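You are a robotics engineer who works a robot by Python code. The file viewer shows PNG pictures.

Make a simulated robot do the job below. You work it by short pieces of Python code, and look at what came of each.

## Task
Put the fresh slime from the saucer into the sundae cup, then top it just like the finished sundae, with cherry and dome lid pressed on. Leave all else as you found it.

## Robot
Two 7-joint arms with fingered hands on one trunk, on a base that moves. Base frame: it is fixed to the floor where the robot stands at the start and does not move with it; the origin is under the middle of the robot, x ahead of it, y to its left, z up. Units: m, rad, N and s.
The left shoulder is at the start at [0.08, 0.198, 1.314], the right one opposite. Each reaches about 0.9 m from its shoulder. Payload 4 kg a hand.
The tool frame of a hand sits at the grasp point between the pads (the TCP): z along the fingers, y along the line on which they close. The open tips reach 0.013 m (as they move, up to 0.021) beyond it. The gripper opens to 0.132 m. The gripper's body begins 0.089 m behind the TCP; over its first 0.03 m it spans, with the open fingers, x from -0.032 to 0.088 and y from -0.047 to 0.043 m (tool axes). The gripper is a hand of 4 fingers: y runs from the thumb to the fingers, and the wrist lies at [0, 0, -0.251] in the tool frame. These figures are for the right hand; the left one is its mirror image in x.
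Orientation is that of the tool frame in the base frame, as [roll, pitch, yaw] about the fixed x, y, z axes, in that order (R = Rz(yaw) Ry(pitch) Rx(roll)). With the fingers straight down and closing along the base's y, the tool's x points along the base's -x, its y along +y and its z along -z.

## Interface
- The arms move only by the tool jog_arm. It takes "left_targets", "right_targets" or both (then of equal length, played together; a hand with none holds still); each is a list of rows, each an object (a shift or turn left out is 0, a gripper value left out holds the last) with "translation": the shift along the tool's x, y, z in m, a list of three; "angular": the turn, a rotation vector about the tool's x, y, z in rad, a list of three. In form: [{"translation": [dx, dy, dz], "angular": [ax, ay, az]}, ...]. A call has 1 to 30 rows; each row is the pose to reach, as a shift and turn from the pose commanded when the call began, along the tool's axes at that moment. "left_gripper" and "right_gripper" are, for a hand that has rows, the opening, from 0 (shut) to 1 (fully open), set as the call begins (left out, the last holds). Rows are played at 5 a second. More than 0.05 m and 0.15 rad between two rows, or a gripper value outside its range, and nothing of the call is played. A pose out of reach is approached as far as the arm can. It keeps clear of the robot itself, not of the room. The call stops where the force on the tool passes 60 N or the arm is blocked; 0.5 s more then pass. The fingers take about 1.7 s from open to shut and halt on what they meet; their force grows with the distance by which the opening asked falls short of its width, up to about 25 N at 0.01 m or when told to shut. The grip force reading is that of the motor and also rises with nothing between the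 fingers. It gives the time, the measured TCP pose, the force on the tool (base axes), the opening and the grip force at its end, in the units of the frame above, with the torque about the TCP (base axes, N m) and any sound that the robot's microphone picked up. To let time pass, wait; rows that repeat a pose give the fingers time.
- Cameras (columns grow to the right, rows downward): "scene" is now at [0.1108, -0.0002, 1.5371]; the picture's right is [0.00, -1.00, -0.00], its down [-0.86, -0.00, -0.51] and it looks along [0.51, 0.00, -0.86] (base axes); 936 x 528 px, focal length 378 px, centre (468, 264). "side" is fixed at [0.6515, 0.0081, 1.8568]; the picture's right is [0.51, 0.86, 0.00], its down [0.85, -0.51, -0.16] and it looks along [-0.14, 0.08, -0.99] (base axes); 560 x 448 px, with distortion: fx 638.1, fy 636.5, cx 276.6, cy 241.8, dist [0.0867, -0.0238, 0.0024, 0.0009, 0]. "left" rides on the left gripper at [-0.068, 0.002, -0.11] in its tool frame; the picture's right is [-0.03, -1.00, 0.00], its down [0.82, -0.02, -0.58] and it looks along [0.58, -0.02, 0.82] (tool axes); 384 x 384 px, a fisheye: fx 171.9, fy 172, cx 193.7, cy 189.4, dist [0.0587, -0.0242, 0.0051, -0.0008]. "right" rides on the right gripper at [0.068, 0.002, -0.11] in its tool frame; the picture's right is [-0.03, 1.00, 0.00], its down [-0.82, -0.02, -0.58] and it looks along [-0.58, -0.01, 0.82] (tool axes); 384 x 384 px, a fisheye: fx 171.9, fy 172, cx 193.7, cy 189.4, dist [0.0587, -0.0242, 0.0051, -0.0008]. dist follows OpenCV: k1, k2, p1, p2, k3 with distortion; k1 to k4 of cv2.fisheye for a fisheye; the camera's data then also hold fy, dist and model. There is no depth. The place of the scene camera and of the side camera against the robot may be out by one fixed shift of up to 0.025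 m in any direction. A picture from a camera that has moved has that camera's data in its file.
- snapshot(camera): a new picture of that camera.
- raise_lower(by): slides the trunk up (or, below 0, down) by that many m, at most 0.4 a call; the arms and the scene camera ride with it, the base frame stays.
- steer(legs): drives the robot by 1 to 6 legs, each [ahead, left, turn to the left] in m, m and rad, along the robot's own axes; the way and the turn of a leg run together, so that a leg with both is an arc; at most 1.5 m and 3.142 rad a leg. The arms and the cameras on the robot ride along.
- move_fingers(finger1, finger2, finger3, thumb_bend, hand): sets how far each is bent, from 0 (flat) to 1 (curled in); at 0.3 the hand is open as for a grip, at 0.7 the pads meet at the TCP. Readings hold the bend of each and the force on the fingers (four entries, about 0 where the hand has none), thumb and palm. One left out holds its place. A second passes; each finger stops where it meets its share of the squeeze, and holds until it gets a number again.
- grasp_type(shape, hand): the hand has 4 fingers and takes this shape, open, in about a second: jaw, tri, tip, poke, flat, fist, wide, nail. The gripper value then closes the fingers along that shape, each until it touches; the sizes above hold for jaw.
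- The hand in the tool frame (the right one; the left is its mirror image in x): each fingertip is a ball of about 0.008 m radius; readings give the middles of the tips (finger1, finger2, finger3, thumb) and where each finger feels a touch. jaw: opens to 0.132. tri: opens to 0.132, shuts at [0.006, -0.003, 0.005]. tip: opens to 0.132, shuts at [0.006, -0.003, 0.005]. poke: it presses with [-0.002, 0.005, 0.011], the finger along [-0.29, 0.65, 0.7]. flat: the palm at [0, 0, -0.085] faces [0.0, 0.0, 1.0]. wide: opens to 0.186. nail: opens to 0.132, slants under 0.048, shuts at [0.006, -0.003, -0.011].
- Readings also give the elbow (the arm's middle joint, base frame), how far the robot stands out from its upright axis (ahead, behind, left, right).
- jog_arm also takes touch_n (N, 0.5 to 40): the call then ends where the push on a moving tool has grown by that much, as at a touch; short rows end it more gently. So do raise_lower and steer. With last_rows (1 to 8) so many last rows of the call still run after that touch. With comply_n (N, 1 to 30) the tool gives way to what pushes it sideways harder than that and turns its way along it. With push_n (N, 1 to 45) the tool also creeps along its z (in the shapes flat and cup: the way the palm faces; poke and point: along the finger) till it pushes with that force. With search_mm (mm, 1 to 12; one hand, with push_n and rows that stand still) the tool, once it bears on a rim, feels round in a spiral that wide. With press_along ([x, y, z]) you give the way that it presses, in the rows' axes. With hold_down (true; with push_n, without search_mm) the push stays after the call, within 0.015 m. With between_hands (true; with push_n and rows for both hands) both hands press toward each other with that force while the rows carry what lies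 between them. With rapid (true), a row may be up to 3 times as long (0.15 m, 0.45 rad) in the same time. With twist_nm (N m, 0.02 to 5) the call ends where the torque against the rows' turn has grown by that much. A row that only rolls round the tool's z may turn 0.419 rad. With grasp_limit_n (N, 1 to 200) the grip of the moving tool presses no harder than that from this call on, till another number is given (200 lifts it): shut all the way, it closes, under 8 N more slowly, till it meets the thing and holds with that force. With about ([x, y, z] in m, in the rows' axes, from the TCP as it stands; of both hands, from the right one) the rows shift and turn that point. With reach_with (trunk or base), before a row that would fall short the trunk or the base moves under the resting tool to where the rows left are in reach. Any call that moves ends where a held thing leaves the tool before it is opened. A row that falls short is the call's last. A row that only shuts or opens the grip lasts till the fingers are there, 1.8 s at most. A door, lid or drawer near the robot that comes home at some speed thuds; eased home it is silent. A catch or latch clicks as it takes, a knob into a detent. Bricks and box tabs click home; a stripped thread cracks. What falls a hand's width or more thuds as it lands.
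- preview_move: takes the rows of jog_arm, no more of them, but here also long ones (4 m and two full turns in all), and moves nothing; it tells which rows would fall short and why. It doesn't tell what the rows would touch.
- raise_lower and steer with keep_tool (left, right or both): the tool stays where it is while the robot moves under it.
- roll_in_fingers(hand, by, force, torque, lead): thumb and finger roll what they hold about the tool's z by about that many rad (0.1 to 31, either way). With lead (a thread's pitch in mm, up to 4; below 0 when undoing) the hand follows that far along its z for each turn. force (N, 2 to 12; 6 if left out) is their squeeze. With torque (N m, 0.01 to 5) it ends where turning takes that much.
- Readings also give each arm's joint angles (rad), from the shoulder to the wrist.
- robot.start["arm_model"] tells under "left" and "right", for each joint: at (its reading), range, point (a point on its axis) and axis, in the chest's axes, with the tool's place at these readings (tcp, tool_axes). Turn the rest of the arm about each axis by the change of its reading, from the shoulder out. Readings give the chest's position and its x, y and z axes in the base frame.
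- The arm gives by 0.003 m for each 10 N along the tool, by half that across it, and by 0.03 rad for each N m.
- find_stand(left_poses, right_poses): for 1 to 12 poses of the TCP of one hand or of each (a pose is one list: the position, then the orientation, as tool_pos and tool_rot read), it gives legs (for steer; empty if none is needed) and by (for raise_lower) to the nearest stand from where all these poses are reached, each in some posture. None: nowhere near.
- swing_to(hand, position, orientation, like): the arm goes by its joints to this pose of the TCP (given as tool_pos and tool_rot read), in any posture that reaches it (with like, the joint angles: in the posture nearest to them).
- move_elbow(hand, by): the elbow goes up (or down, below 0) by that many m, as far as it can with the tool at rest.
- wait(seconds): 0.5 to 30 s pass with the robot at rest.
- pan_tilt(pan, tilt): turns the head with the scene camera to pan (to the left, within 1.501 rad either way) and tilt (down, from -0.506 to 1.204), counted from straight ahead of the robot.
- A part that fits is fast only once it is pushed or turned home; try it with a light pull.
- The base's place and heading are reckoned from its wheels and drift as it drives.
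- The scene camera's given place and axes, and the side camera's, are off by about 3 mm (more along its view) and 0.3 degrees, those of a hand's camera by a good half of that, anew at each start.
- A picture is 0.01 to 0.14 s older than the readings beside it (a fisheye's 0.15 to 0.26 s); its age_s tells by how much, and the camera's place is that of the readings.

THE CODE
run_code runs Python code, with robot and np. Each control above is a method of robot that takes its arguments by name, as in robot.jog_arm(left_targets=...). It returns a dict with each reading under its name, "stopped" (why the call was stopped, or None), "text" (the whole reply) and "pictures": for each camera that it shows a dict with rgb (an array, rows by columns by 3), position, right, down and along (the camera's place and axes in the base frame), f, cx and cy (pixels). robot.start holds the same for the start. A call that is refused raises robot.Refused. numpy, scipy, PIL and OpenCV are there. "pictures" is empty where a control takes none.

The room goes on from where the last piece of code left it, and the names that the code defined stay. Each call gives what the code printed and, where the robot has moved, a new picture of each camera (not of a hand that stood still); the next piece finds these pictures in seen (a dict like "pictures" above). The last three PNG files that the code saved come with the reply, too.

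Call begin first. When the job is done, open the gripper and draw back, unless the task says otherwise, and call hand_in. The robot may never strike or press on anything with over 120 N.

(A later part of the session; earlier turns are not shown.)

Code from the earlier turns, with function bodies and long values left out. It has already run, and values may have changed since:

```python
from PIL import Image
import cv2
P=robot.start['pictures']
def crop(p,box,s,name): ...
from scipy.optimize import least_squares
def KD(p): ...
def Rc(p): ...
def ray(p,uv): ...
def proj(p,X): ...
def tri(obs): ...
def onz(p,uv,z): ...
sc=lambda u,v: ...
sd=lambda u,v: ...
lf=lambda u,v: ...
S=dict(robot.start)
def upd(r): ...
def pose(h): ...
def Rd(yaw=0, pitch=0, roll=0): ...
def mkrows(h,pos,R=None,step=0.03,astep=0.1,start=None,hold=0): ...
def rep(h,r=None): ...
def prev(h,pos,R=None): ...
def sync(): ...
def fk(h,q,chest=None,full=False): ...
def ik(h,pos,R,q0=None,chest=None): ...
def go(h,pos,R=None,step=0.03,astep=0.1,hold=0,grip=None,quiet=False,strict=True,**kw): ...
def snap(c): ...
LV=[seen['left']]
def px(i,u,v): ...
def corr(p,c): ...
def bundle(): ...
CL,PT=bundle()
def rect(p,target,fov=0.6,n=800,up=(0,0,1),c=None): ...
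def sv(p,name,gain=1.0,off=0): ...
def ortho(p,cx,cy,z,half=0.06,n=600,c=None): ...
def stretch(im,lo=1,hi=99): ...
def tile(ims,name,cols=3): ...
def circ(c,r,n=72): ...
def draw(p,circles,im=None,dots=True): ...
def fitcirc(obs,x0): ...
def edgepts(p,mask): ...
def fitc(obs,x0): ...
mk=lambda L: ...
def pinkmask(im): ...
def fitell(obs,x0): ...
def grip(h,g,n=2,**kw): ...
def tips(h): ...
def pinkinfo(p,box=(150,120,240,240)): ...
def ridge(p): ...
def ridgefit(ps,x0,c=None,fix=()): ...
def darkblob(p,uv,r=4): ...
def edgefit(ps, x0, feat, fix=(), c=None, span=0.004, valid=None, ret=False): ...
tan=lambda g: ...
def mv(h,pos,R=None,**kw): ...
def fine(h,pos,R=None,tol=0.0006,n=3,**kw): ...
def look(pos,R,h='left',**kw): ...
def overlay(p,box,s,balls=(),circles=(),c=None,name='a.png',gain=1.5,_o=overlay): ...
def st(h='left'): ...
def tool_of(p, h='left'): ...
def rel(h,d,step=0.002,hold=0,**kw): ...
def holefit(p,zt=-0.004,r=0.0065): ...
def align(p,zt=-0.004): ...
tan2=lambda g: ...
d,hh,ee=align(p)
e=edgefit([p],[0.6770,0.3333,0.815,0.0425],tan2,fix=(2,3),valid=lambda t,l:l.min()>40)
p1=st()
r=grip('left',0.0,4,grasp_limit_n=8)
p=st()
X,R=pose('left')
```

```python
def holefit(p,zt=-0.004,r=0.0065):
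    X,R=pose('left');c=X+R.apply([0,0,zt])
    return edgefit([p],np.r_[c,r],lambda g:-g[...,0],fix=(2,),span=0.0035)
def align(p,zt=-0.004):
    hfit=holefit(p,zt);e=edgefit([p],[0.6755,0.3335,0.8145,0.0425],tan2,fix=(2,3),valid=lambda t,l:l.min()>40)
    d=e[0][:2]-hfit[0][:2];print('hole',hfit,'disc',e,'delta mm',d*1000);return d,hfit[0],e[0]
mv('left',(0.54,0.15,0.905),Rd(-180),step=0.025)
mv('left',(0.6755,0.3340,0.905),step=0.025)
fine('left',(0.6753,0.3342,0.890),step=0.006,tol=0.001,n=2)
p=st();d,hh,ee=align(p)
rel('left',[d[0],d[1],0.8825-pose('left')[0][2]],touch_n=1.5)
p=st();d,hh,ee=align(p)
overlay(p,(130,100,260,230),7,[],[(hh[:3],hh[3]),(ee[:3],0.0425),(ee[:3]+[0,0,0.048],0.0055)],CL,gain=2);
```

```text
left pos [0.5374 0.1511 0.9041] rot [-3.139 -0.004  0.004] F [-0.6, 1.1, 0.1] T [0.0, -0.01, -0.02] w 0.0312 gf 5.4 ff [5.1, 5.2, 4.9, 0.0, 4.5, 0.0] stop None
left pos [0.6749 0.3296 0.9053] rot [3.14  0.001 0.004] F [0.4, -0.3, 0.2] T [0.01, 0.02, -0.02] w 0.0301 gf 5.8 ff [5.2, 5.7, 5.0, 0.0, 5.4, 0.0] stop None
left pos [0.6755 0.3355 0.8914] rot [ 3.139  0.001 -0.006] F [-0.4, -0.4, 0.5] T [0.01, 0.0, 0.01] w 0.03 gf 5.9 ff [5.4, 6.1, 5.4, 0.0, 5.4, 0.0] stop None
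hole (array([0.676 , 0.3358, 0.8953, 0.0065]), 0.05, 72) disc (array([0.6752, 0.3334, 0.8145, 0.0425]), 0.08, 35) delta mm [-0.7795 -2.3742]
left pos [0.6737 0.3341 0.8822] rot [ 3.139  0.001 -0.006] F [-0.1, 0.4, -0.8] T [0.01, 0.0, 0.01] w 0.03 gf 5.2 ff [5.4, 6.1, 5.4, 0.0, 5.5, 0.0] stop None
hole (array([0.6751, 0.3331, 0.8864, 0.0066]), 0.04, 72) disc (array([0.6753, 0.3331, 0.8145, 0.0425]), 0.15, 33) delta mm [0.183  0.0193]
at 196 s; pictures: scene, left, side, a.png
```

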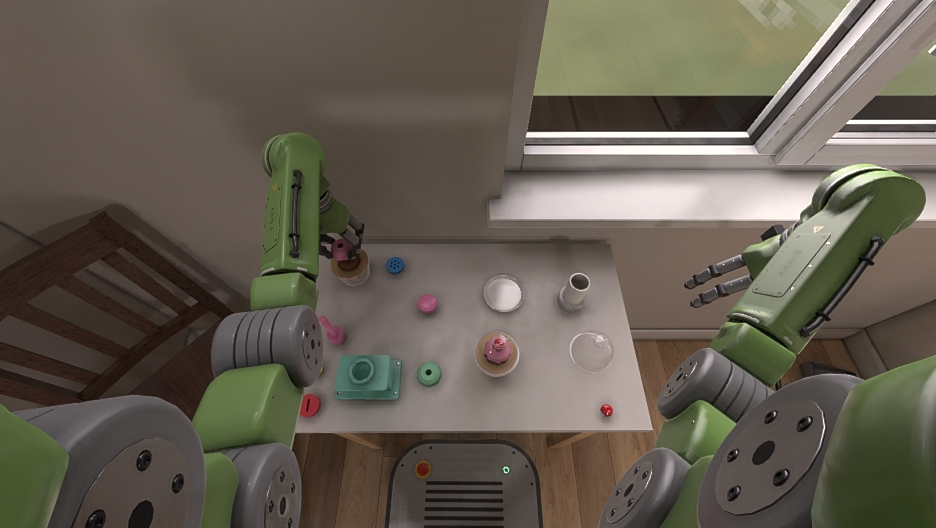

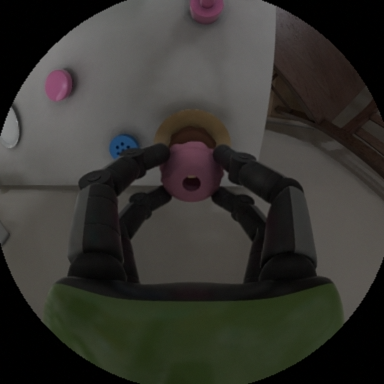

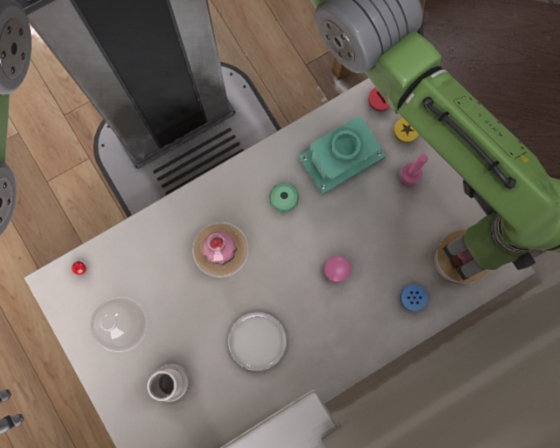

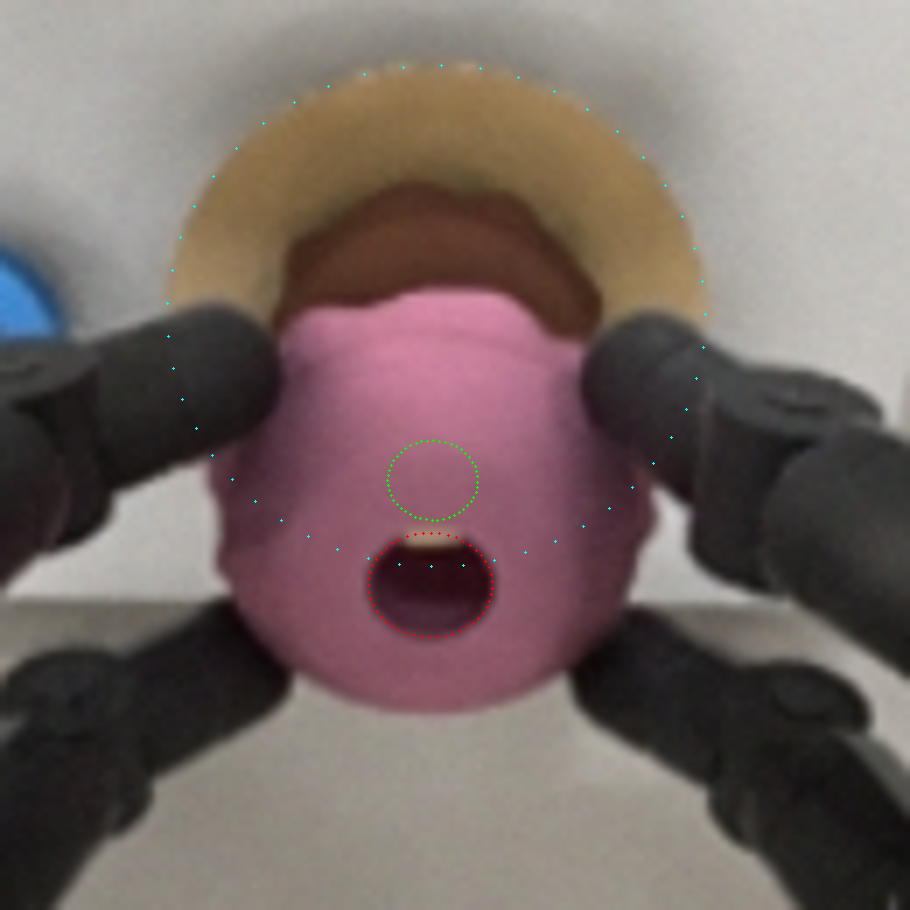

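```python
rel('left',[0,0,-0.016],step=0.001,touch_n=2)
if not S['stopped']:
    rel('left',[0,0,-0.024],step=0.0012,touch_n=2.5)
p=st();rep('left')
e=edgefit([p],[0.6755,0.3333,0.8145,0.0425],tan2,fix=(2,3),valid=lambda t,l:l.min()>40);print(e)
overlay(p,(130,90,260,220),7,[],[(e[0][:3],0.0425),(e[0][:3]+[0,0,0.048],0.0055)],CL,gain=2);
```

```text
left pos [0.6741 0.3342 0.8649] rot [ 3.139  0.001 -0.006] F [-0.5, 0.8, 1.0] T [0.0, -0.03, 0.0] w 0.0298 gf 5.5 ff [5.5, 6.0, 4.9, 0.0, 5.3, 0.1] stop None
left pos [0.675  0.3346 0.8501] rot [ 3.139  0.001 -0.006] F [0.0, -0.5, 1.8] T [-0.05, 0.0, -0.03] w 0.0304 gf 6.1 ff [6.9, 6.6, 5.7, 0.1, 5.8, 0.1] stop stopped in row 17 (left hand): the force on the tool changed by as much as was asked; the commanded pose now lies on the row's line, as far along as the tool got
left pos [0.6749 0.3346 0.8502] rot [ 3.139  0.001 -0.006] F [0.5, -1.1, 2.3] T [-0.03, -0.02, 0.03] w 0.0302 gf 6.4 ff [6.9, 6.7, 5.7, 0.0, 6.0, 0.0] stop None
(array([0.6759, 0.3338, 0.8145, 0.0425]), 0.15, 24)
at 204 s; pictures: scene, left, side, a.png
```

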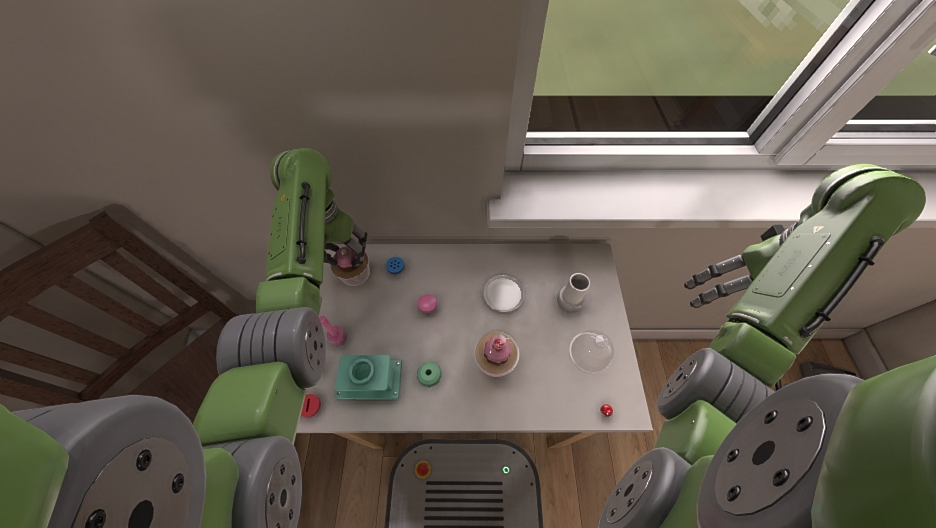

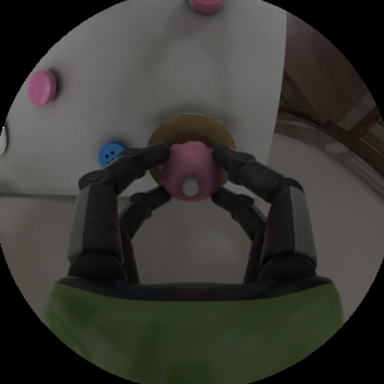

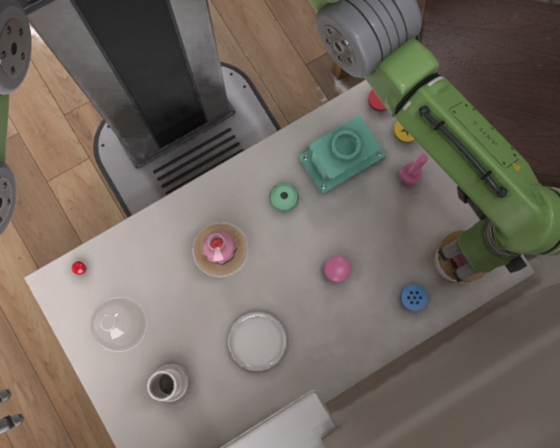

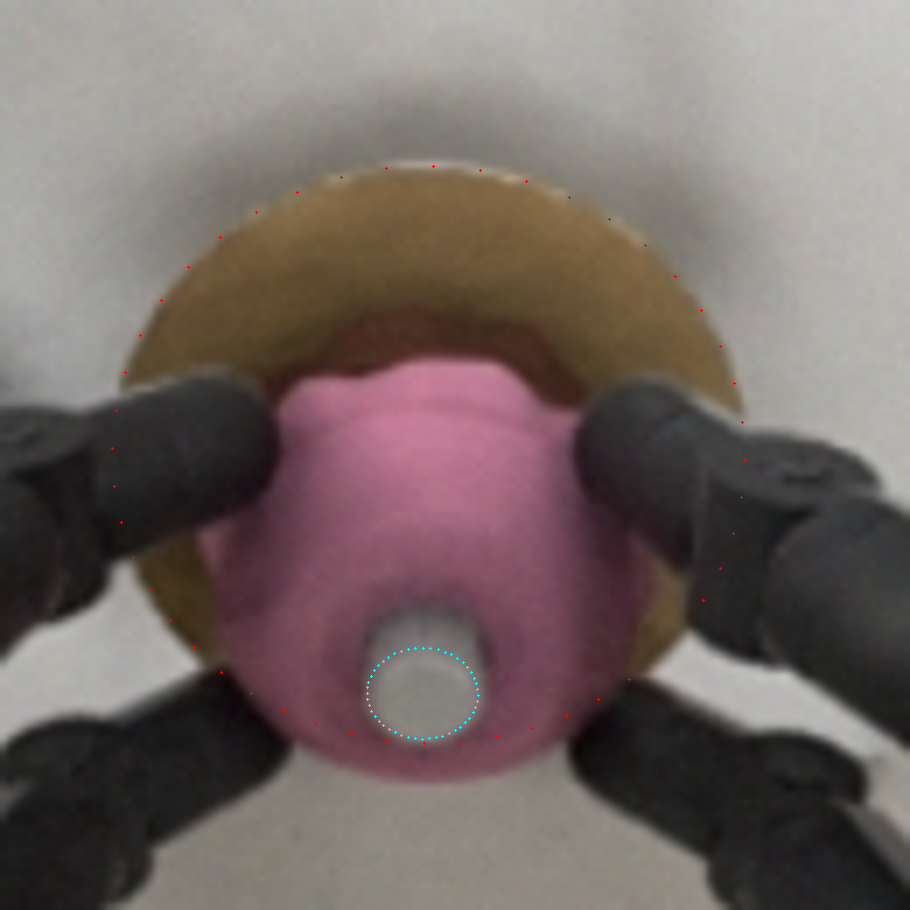

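```python
grip('left',0.42,2);rep('left')
mv('left',(0.675,0.3345,0.90),Rd(-180),step=0.012)
p1=st();LV.append(p1);print(edgefit([p1],[0.6755,0.3333,0.8145,0.0425],tan2,fix=(2,3),valid=lambda t,l:l.min()>40))
overlay(p1,(110,60,280,230),5,[],[],CL,gain=2)
upd(robot.pan_tilt(pan=-1.0,tilt=0.85));ps=snap('scene');Image.fromarray(ps['rgb']).save('b.png')
upd(robot.pan_tilt(pan=0,tilt=1.04))
```

```text
left pos [0.6748 0.3346 0.8497] rot [ 3.139  0.001 -0.006] F [-0.1, 0.0, 0.6] T [0.0, 0.03, 0.01] w 0.0553 gf 0.1 ff [0.0, 0.0, 0.0, 0.0, 0.0, 0.0] stop None
left pos [0.6746 0.3345 0.9013] rot [-3.136 -0.002  0.001] F [0.4, -0.6, 0.6] T [0.0, 0.03, -0.01] w 0.0553 gf 0.1 ff [0.1, 0.0, 0.1, 0.0, 0.0, 0.1] stop None
(array([0.6752, 0.3332, 0.8145, 0.0425]), 0.14, 58)
at 211 s; pictures: scene, left, side, a.png, b.png
```

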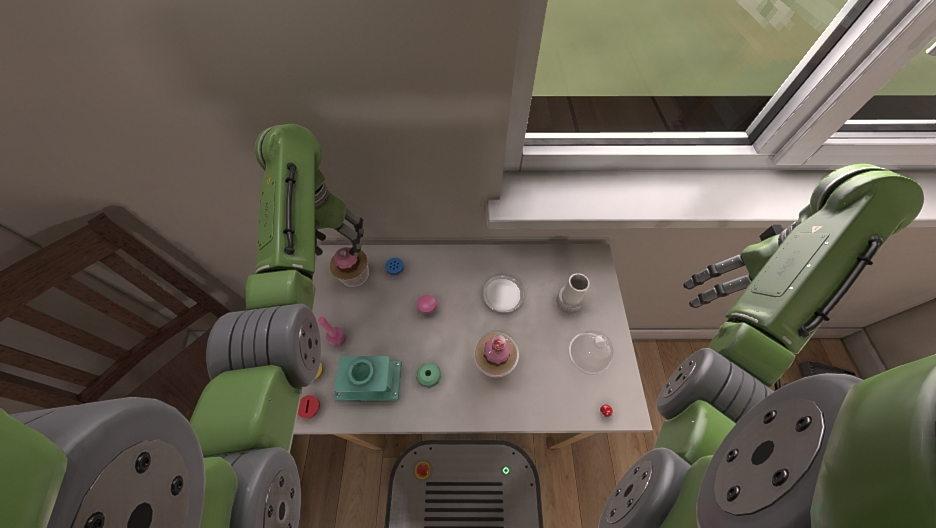

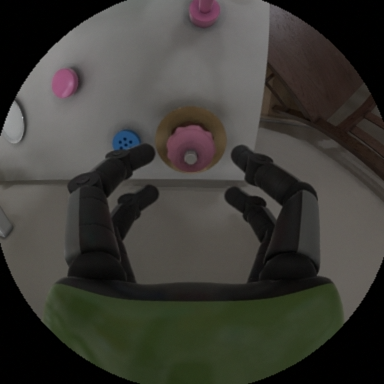

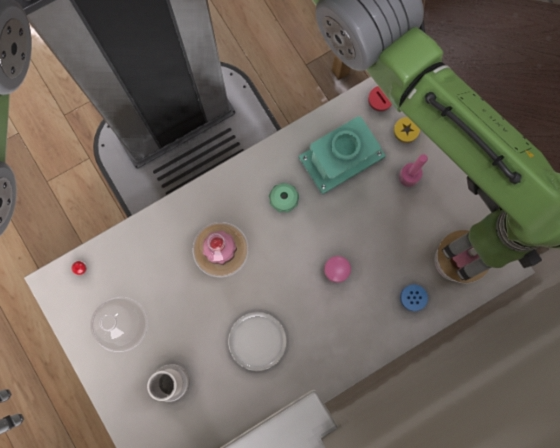

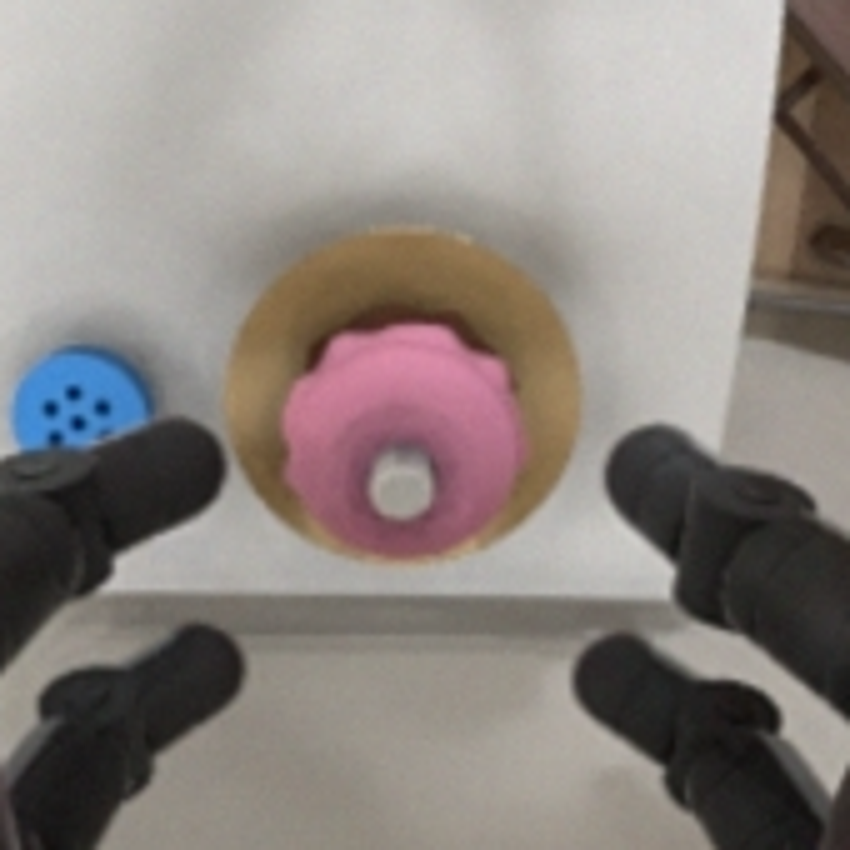

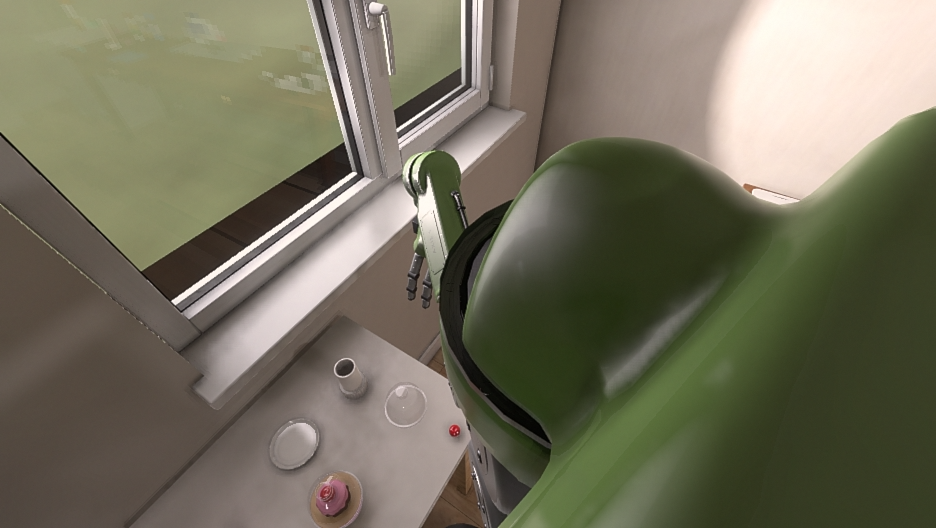

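```python
print(onz(P['right'],(50,180),0),onz(P['right'],(62,97),0))
sync()
mv('right',(0.41,-0.52,0.96),Rd(-20));r=mv('right',(0.26,-0.57,0.96),Rd(-42));print(r['right_joint angles'],r['right_elbow'])
mv('left',(0.60,0.22,0.95),Rd(-180))
prev('left',(0.42,-0.19,0.95),Rd(-200))
```

```text
[ 0.8134 -1.629   0.    ] [ 0.1994 -1.221   0.    ]
right pos [ 0.4086 -0.5219  0.9598] rot [3.14  0.    2.798] F [0.3, 0.2, 0.3] T [0.02, -0.03, 0.0] w 0.1318 gf 0.0 ff [0.1, 0.0, 0.0, 0.0, 0.1, 0.1] stop None
right pos [ 0.2604 -0.5682  0.9586] rot [-3.138  0.001  2.407] F [0.3, 0.0, -0.7] T [0.01, -0.01, 0.0] w 0.1318 gf 0.1 ff [0.0, 0.0, 0.0, 0.1, 0.0, 0.1] stop None
[1.452, -0.061, 1.002, 1.047, 2.059, 2.621, -0.23] [0.2255, -0.2759, 1.1196]
left pos [0.6006 0.2141 0.9508] rot [-3.137 -0.002  0.001] F [0.2, 1.1, 0.1] T [-0.01, 0.03, -0.02] w 0.0553 gf 0.0 ff [0.0, 0.0, 0.1, 0.0, 0.0, 0.1] stop None
every row is in reach
left fingertips at the last pose, as now bent (base frame): [[0.393, -0.22, 0.946], [0.427, -0.232, 0.945], [0.451, -0.166, 0.946], [0.417, -0.153, 0.946]]
at 216 s; pictures: scene, right, left, side
```

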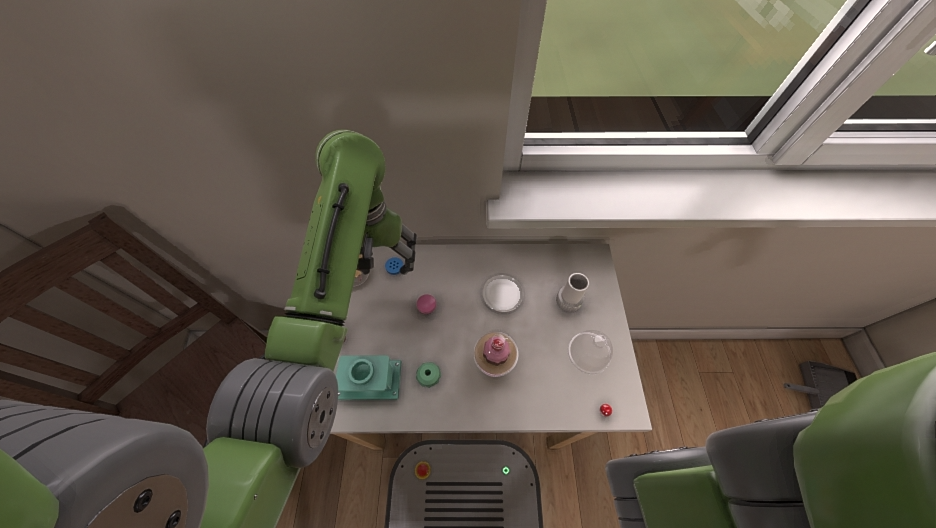

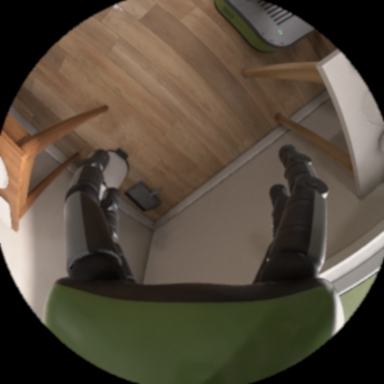

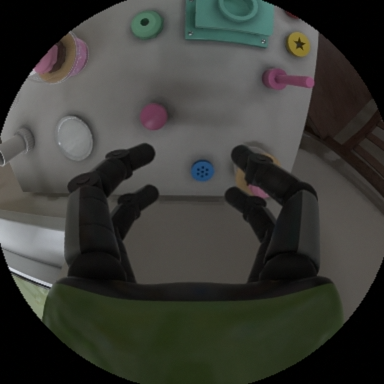

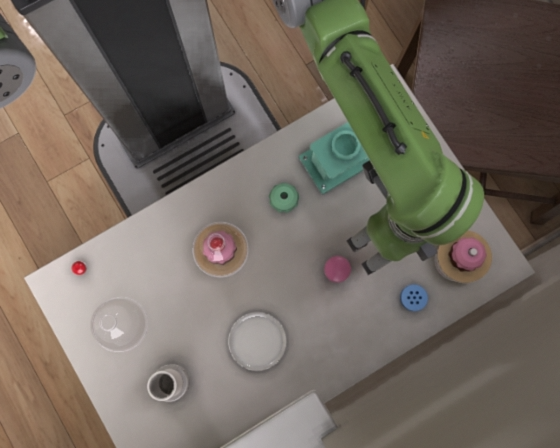

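```python
mv('left',(0.56,0.0,0.95),Rd(-200))
a=look((0.47,-0.19,0.92),Rd(-200))
b=look((0.40,-0.21,0.89),Rd(-180))
c=look((0.40,-0.17,0.89),Rd(-260))
DI=[a,b,c];print(DI,S['left_joint angles'])
def redmask(im):
    g=cv2.GaussianBlur(im.astype(float),(0,0),1.5);m=g[...,0]-(g[...,1]+g[...,2])/2;return m>0.4*np.percentile(m[m>25],70)
KV=[rect(LV[i],(0.363,-0.213,0.772),0.3,400,c=CL) for i in DI]
DV=[rect(LV[i],(0.467,-0.21,0.80),0.8,600,c=CL) for i in DI]
tile([stretch(v['rgb'],0.2,99.8) for v in KV],'a.png');tile([stretch(v['rgb'],8,99.8) for v in DV],'b.png')
```

```text
left pos [0.5621 0.0012 0.9525] rot [ 3.141  0.003 -0.345] F [0.0, 0.2, 0.2] T [0.0, 0.06, 0.0] w 0.0554 gf 0.0 ff [0.1, 0.0, 0.1, 0.1, 0.0, 0.1] stop None
left pos [ 0.4683 -0.1878  0.9176] rot [ 3.137 -0.003 -0.353] F [0.2, 0.1, -0.5] T [0.01, 0.01, 0.01] w 0.0554 gf 0.0 ff [0.0, 0.0, 0.0, 0.0, 0.0, 0.0] stop None
left pos [ 0.3992 -0.2109  0.8903] rot [-3.139 -0.005  0.004] F [0.3, 0.0, -0.4] T [0.0, 0.0, -0.01] w 0.0554 gf 0.0 ff [0.1, 0.0, 0.0, 0.0, 0.0, 0.0] stop None
left pos [ 0.3986 -0.1679  0.8917] rot [ 3.134 -0.005 -1.4  ] F [-0.9, 0.4, -0.3] T [0.0, 0.03, -0.02] w 0.0554 gf 0.1 ff [0.1, 0.1, 0.1, 0.1, 0.0, 0.0] stop None
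[22, 23, 24] [-1.148, -0.005, 1.082, 0.625, 0.723, -2.094, -1.101]
at 227 s; pictures: scene, left, side, a.png, b.png
```

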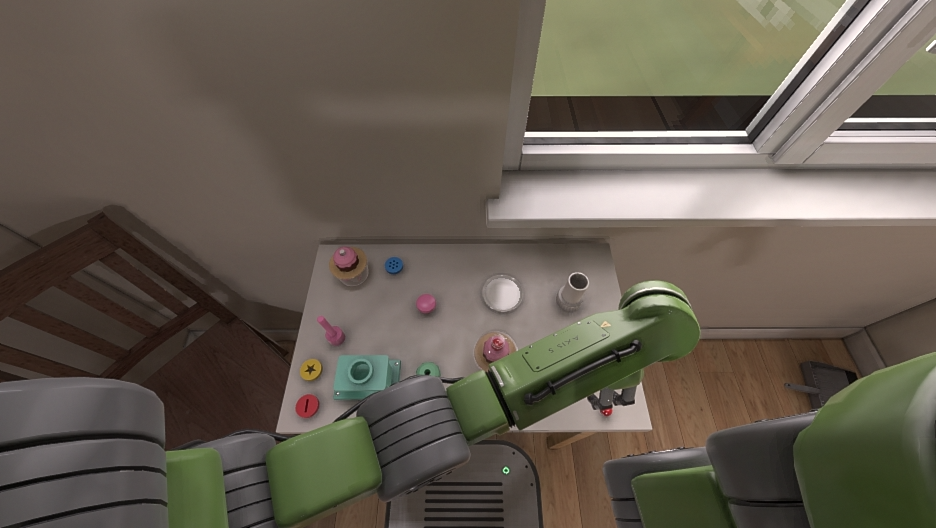

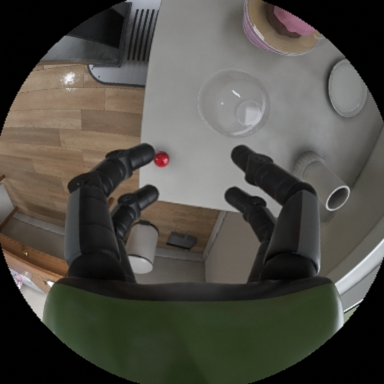

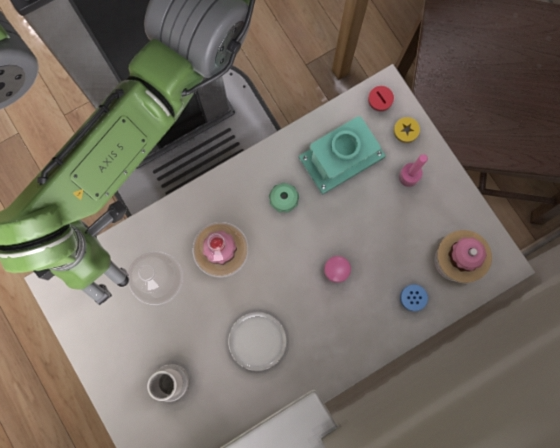

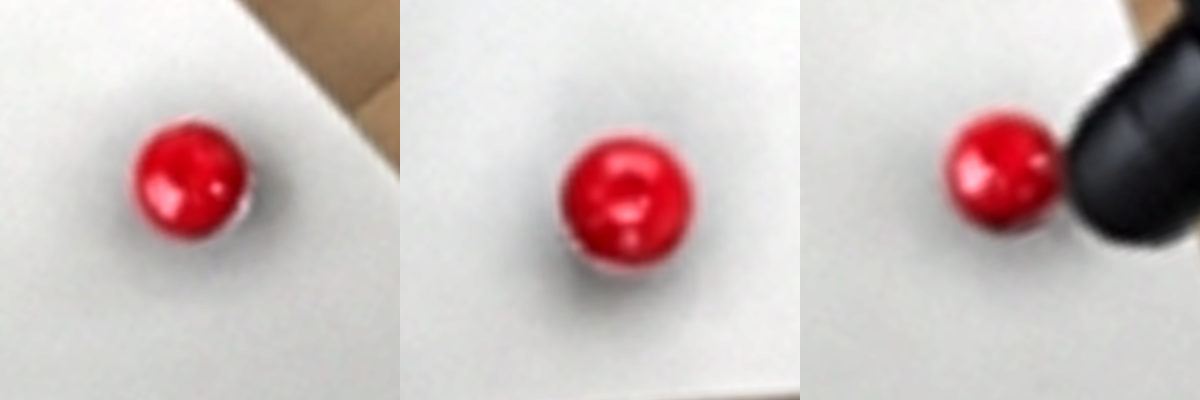

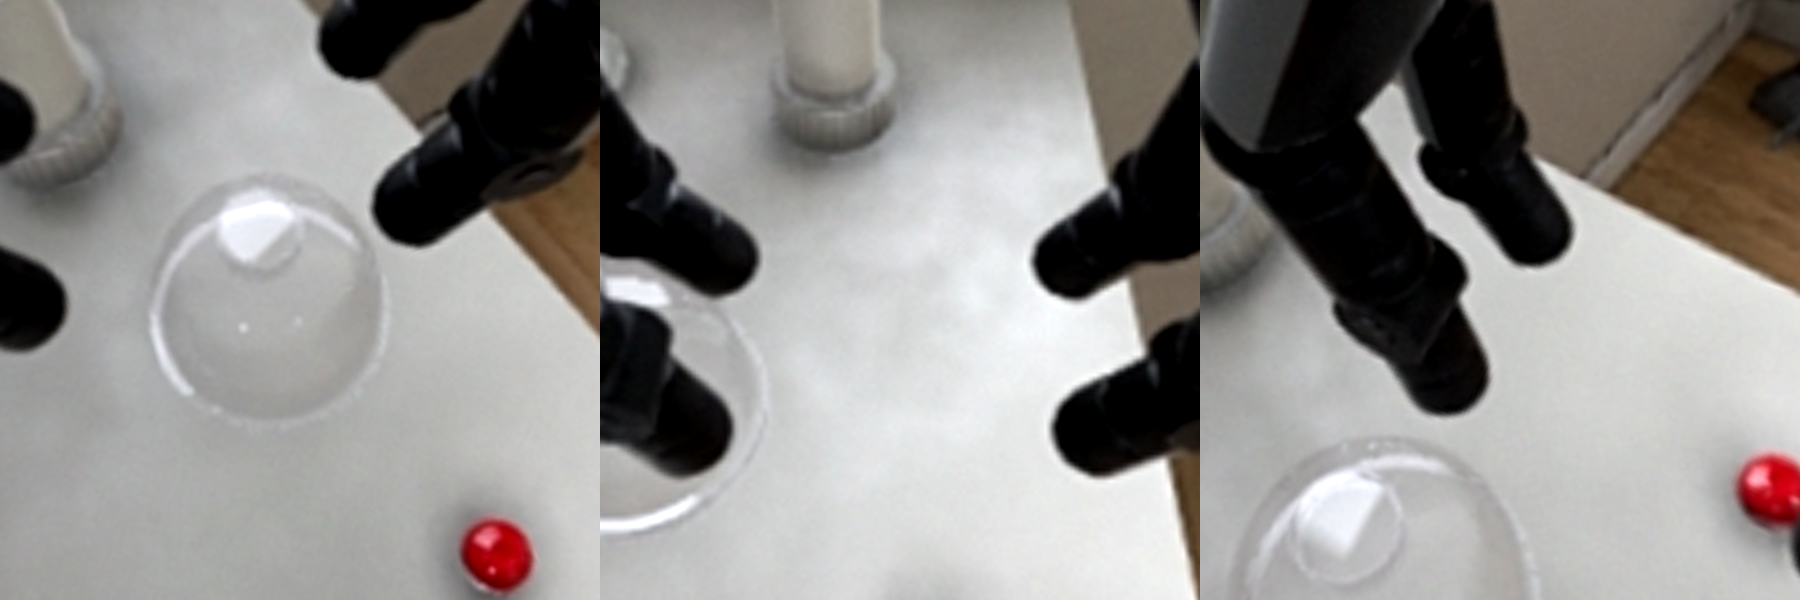

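```python
d0=ridgefit([LV[22]],[0.467,-0.21,0.762,0.045],fix=(2,));print('dome before',d0)
for uv in [(118,324),(155,278),(79,268)]: print(uv,onz(P['side'],uv,0.785))
obs=[(v,edgepts(v,redmask(v['rgb']))) for v in KV]
def fitball(obs,x0,fixr=None):
    rays=[ray(p,uv) for p,pts in obs for uv in pts];O=np.array([r[0] for r in rays]);D=np.array([r[1] for r in rays])
    f=lambda x:(np.linalg.norm(np.cross(O-x[:3],D),axis=1)-(x[3] if fixr is None else fixr))*1000
    s=least_squares(f,x0,loss='soft_l1',f_scale=0.3,x_scale=1e-3);return s.x,np.median(abs(s.fun))
print('cherry',fitball(obs,[0.363,-0.213,0.772,0.012]))
a=look((0.44,-0.12,0.93),Rd(-260))
b=look((0.47,-0.115,0.93),Rd(-180))
sd_=snap('side')
tile([P['side']['rgb'],sd_['rgb']],'a.png',2)
DV=[rect(LV[i],(0.45,-0.115,0.80),0.7,600,c=CL) for i in (24,a,b)]
tile([stretch(v['rgb'],8,99.8) for v in DV],'b.png')
```

```text
dome before (array([ 0.4624, -0.218 ,  0.762 ,  0.0466]), np.float64(0.8937242695253241))
(118, 324) [ 0.4845 -0.198   0.785 ]
(155, 278) [ 0.4489 -0.1088  0.785 ]
(79, 268) [ 0.3687 -0.209   0.785 ]
cherry (array([ 0.3619, -0.2176,  0.7756,  0.0113]), np.float64(0.35078783497919513))
left pos [ 0.4429 -0.1203  0.9299] rot [ 3.141 -0.001 -1.396] F [-0.2, 0.3, -0.1] T [-0.02, -0.01, 0.0] w 0.0554 gf 0.0 ff [0.0, 0.0, 0.0, 0.0, 0.1, 0.0] stop None
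left pos [ 0.4683 -0.1144  0.9289] rot [-3.141 -0.001  0.   ] F [-0.1, 0.1, -1.3] T [0.0, 0.0, 0.03] w 0.0554 gf 0.0 ff [0.0, 0.1, 0.0, 0.1, 0.0, 0.0] stop None
at 232 s; pictures: scene, left, side, a.png, b.png
```

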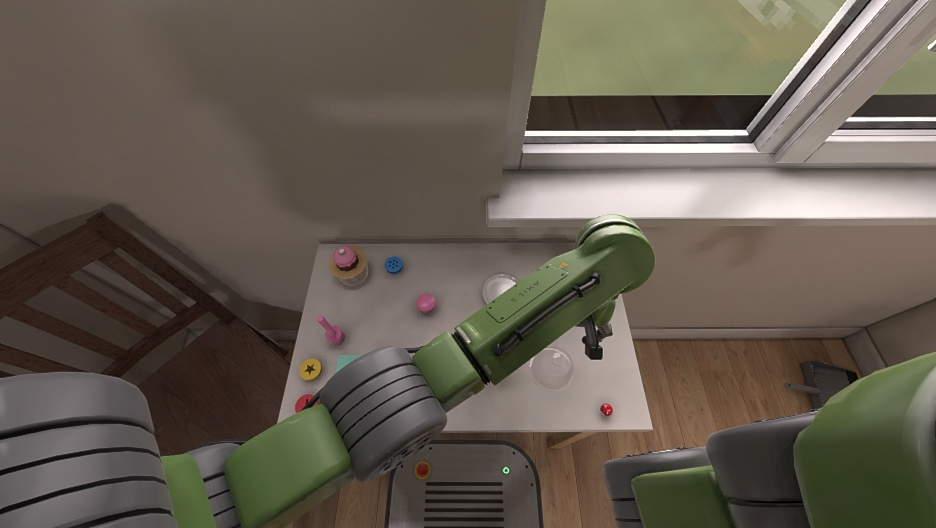

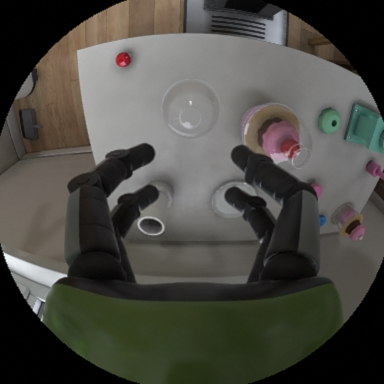

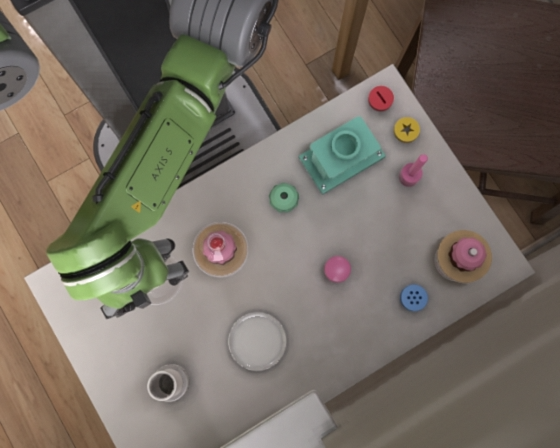

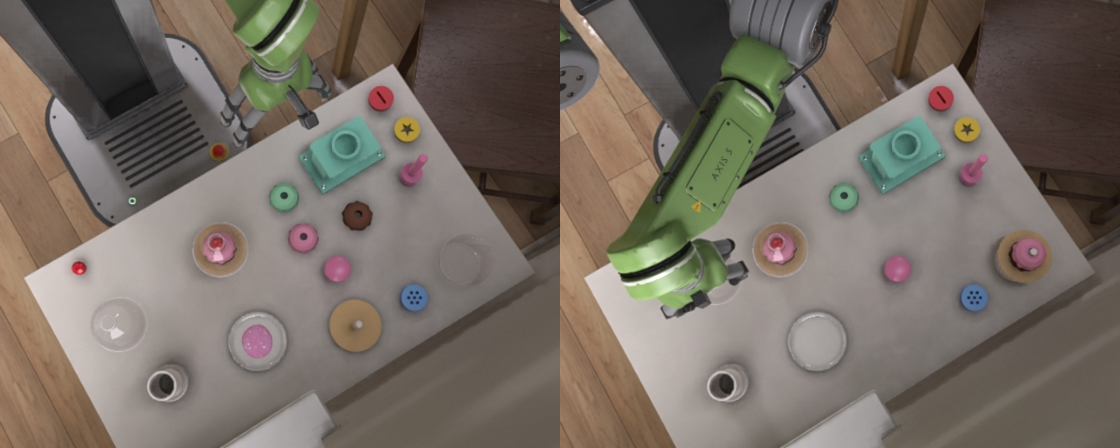

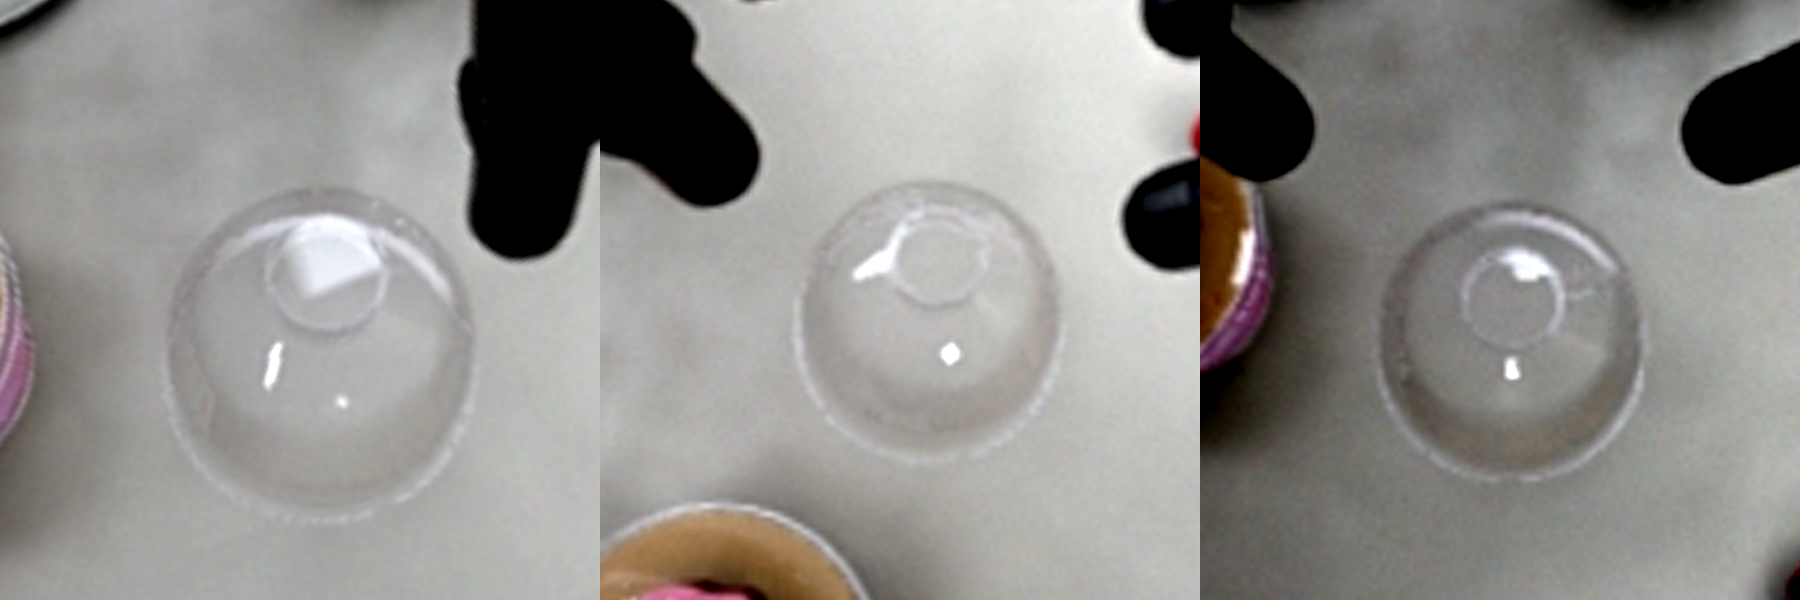

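```python
mv('left',(0.39,-0.215,0.90),Rd(-180))
a=look((0.39,-0.2176,0.82),Rd(-180),step=0.02)
b=look((0.362,-0.2176,0.815),Rd(-225))
c=look((0.362,-0.2176,0.815),Rd(-140))
d=look((0.335,-0.2176,0.815),Rd(-180))
KI=[a,b,c,d];print(KI)
KV=[rect(LV[i],(0.362,-0.2176,0.774),0.32,450,c=CL) for i in KI]
obs=[(v,edgepts(v,redmask(v['rgb']))) for v in KV]
ch,e=fitball(obs,[0.362,-0.2176,0.774,0.012]);print(ch,e)
tile([stretch(v['rgb'],0.2,99.8) for v in KV],'a.png',4)
```

```text
left pos [ 0.388  -0.2152  0.901 ] rot [ 3.139 -0.004  0.006] F [-0.6, 0.2, -0.2] T [-0.02, -0.04, -0.03] w 0.0554 gf 0.0 ff [0.1, 0.0, 0.0, 0.0, 0.0, 0.0] stop None
left pos [ 0.3902 -0.2191  0.8186] rot [-3.137  0.    -0.004] F [0.7, 0.2, 0.5] T [-0.03, 0.03, -0.01] w 0.0554 gf 0.0 ff [0.0, 0.0, 0.0, 0.1, 0.0, 0.1] stop None
left pos [ 0.3639 -0.218   0.8149] rot [ 3.139  0.003 -0.784] F [0.2, 0.7, -0.2] T [0.0, -0.01, -0.01] w 0.0554 gf 0.0 ff [0.0, 0.0, 0.0, 0.0, 0.1, 0.0] stop None
left pos [ 0.3612 -0.2173  0.814 ] rot [-3.139 -0.003  0.693] F [0.5, 0.2, -0.3] T [0.0, 0.02, 0.0] w 0.0554 gf 0.1 ff [0.0, 0.0, 0.0, 0.0, 0.1, 0.0] stop None
left pos [ 0.3353 -0.2176  0.8163] rot [ 3.138 -0.006 -0.001] F [0.3, 0.9, 0.7] T [-0.01, 0.01, -0.01] w 0.0554 gf 0.1 ff [0.1, 0.0, 0.0, 0.1, 0.0, 0.0] stop None
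[27, 28, 29, 30]
[ 0.3613 -0.2184  0.7719  0.0114] 0.33180506418506883
at 244 s; pictures: scene, left, side, a.png
```

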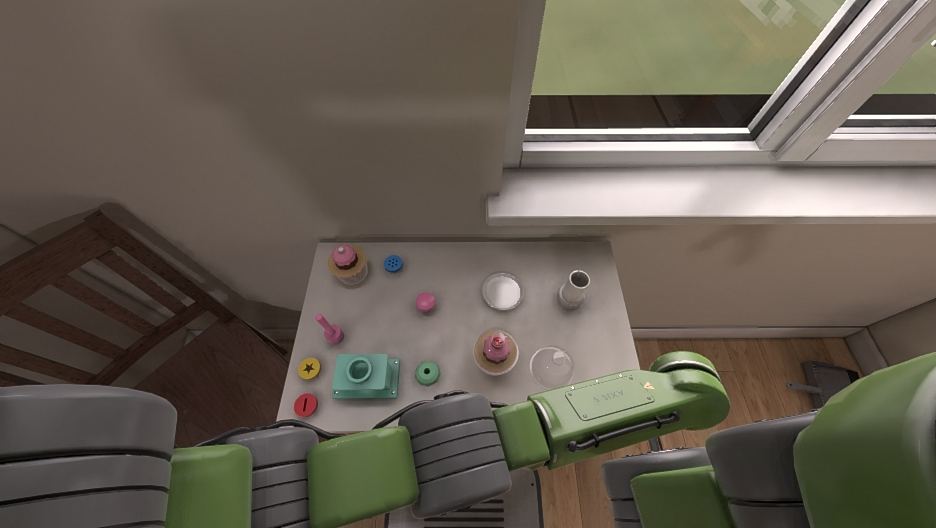

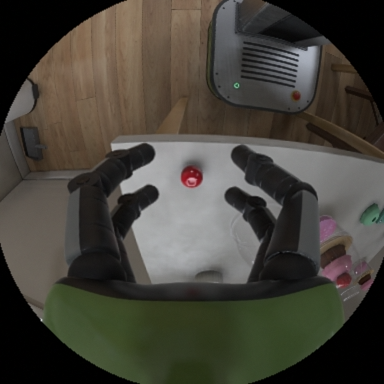

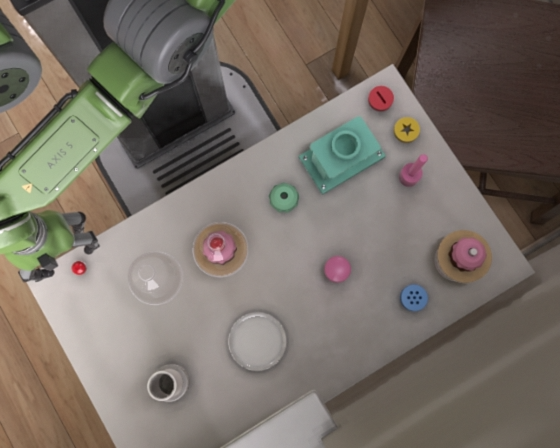

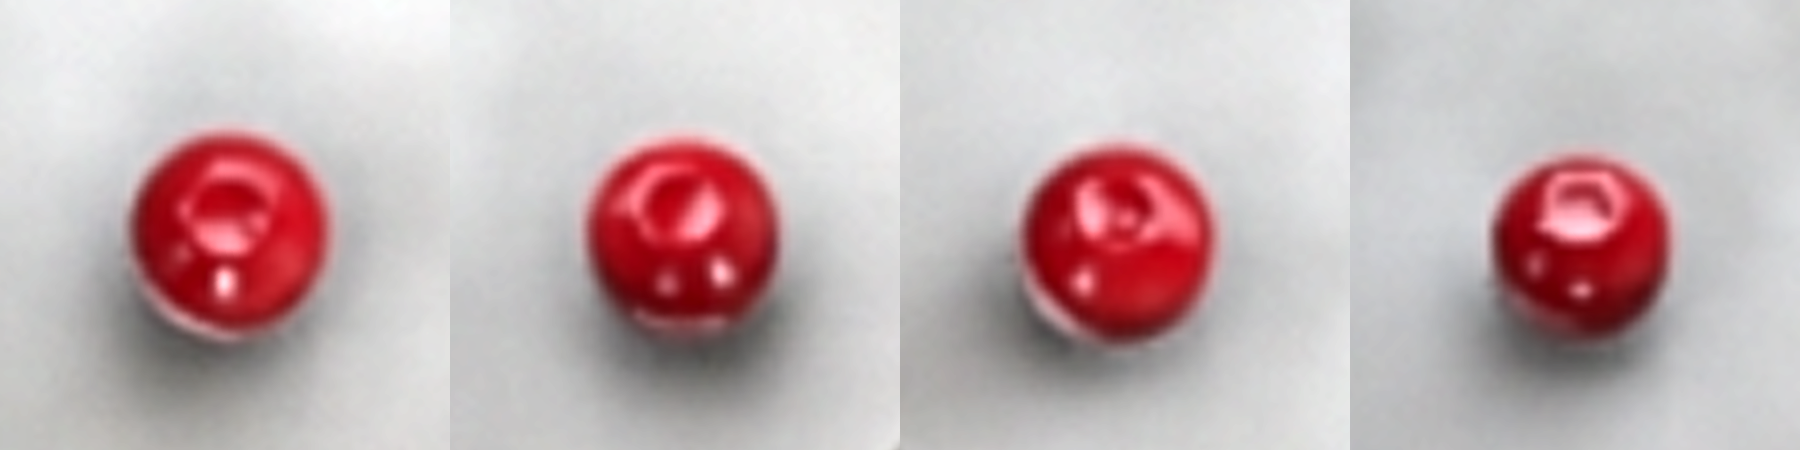

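```python
mv('left',(0.379,-0.2184,0.815),Rd(-180),grip=0.3,step=0.015)
fine('left',(0.379,-0.2184,0.785),Rd(-180),step=0.008,tol=0.001,n=2)
mv('left',(0.379,-0.2184,0.769),Rd(-180),step=0.0012,touch_n=2.5)
p=st();rep('left');print(S.get('left_touch'));ztouch=pose('left')[0][2]
def cherry_tool(p):
    X,R=pose('left');v=rect(p,X+R.apply([-0.018,0,0.004]),0.36,450,c=CL);e=edgepts(v,redmask(v['rgb']))
    c,err=fitball([(v,e)],np.r_[X+R.apply([-0.018,0,0.004]),0.0114],0.0114);return v,e,c,R.inv().apply(c[:3]-X),err
v,e,c,ct,err=cherry_tool(p);print(c,ct,err)
o=v['position'];d=c[:3]-o;print('at z',o+d*(0.7715-o[2])/d[2])
overlay(p,(140,110,250,220),8,[(t,0.008) for t in tips('left')]+[(ch[:3],0.0114)],[],CL,gain=1.5);
```

```text
left pos [ 0.3797 -0.2189  0.8153] rot [3.14  0.001 0.002] F [0.9, -0.6, 0.1] T [-0.01, 0.03, -0.02] w 0.0397 gf 0.0 ff [0.0, 0.0, 0.0, 0.0, 0.1, 0.1] stop None
left pos [ 0.3808 -0.218   0.7854] rot [ 3.14  -0.001  0.003] F [0.1, 0.2, -0.6] T [-0.04, 0.0, -0.01] w 0.0397 gf 0.1 ff [0.0, 0.0, 0.1, 0.0, 0.0, 0.0] stop None
left pos [ 0.3795 -0.2193  0.7746] rot [ 3.14  -0.001  0.003] F [-0.4, 0.1, 0.2] T [-0.02, -0.02, -0.01] w 0.0396 gf 0.1 ff [0.1, 0.0, 0.1, 0.2, 0.1, 0.0] stop stopped in row 11 (left hand): the force on the tool changed by as much as was asked; the commanded pose now lies on the row's line, as far along as the tool got
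left pos [ 0.3795 -0.2194  0.7746] rot [ 3.14  -0.001  0.003] F [0.6, 0.7, 1.6] T [0.01, 0.01, 0.0] w 0.0396 gf 0.0 ff [0.2, 0.0, 0.0, 0.0, 0.1, 0.0] stop None
[[-0.0137, 0.0192, 0.0056], [0.0152, 0.0198, 0.0054], [0.0156, -0.0175, 0.0054], [-0.0149, -0.0169, 0.0053]]
[ 0.3605 -0.2188  0.7727  0.0114] [-0.019  -0.0006  0.0019] 0.13635540925297474
at z [ 0.3611 -0.2188  0.7715]
at 250 s; pictures: scene, left, side, a.png
```

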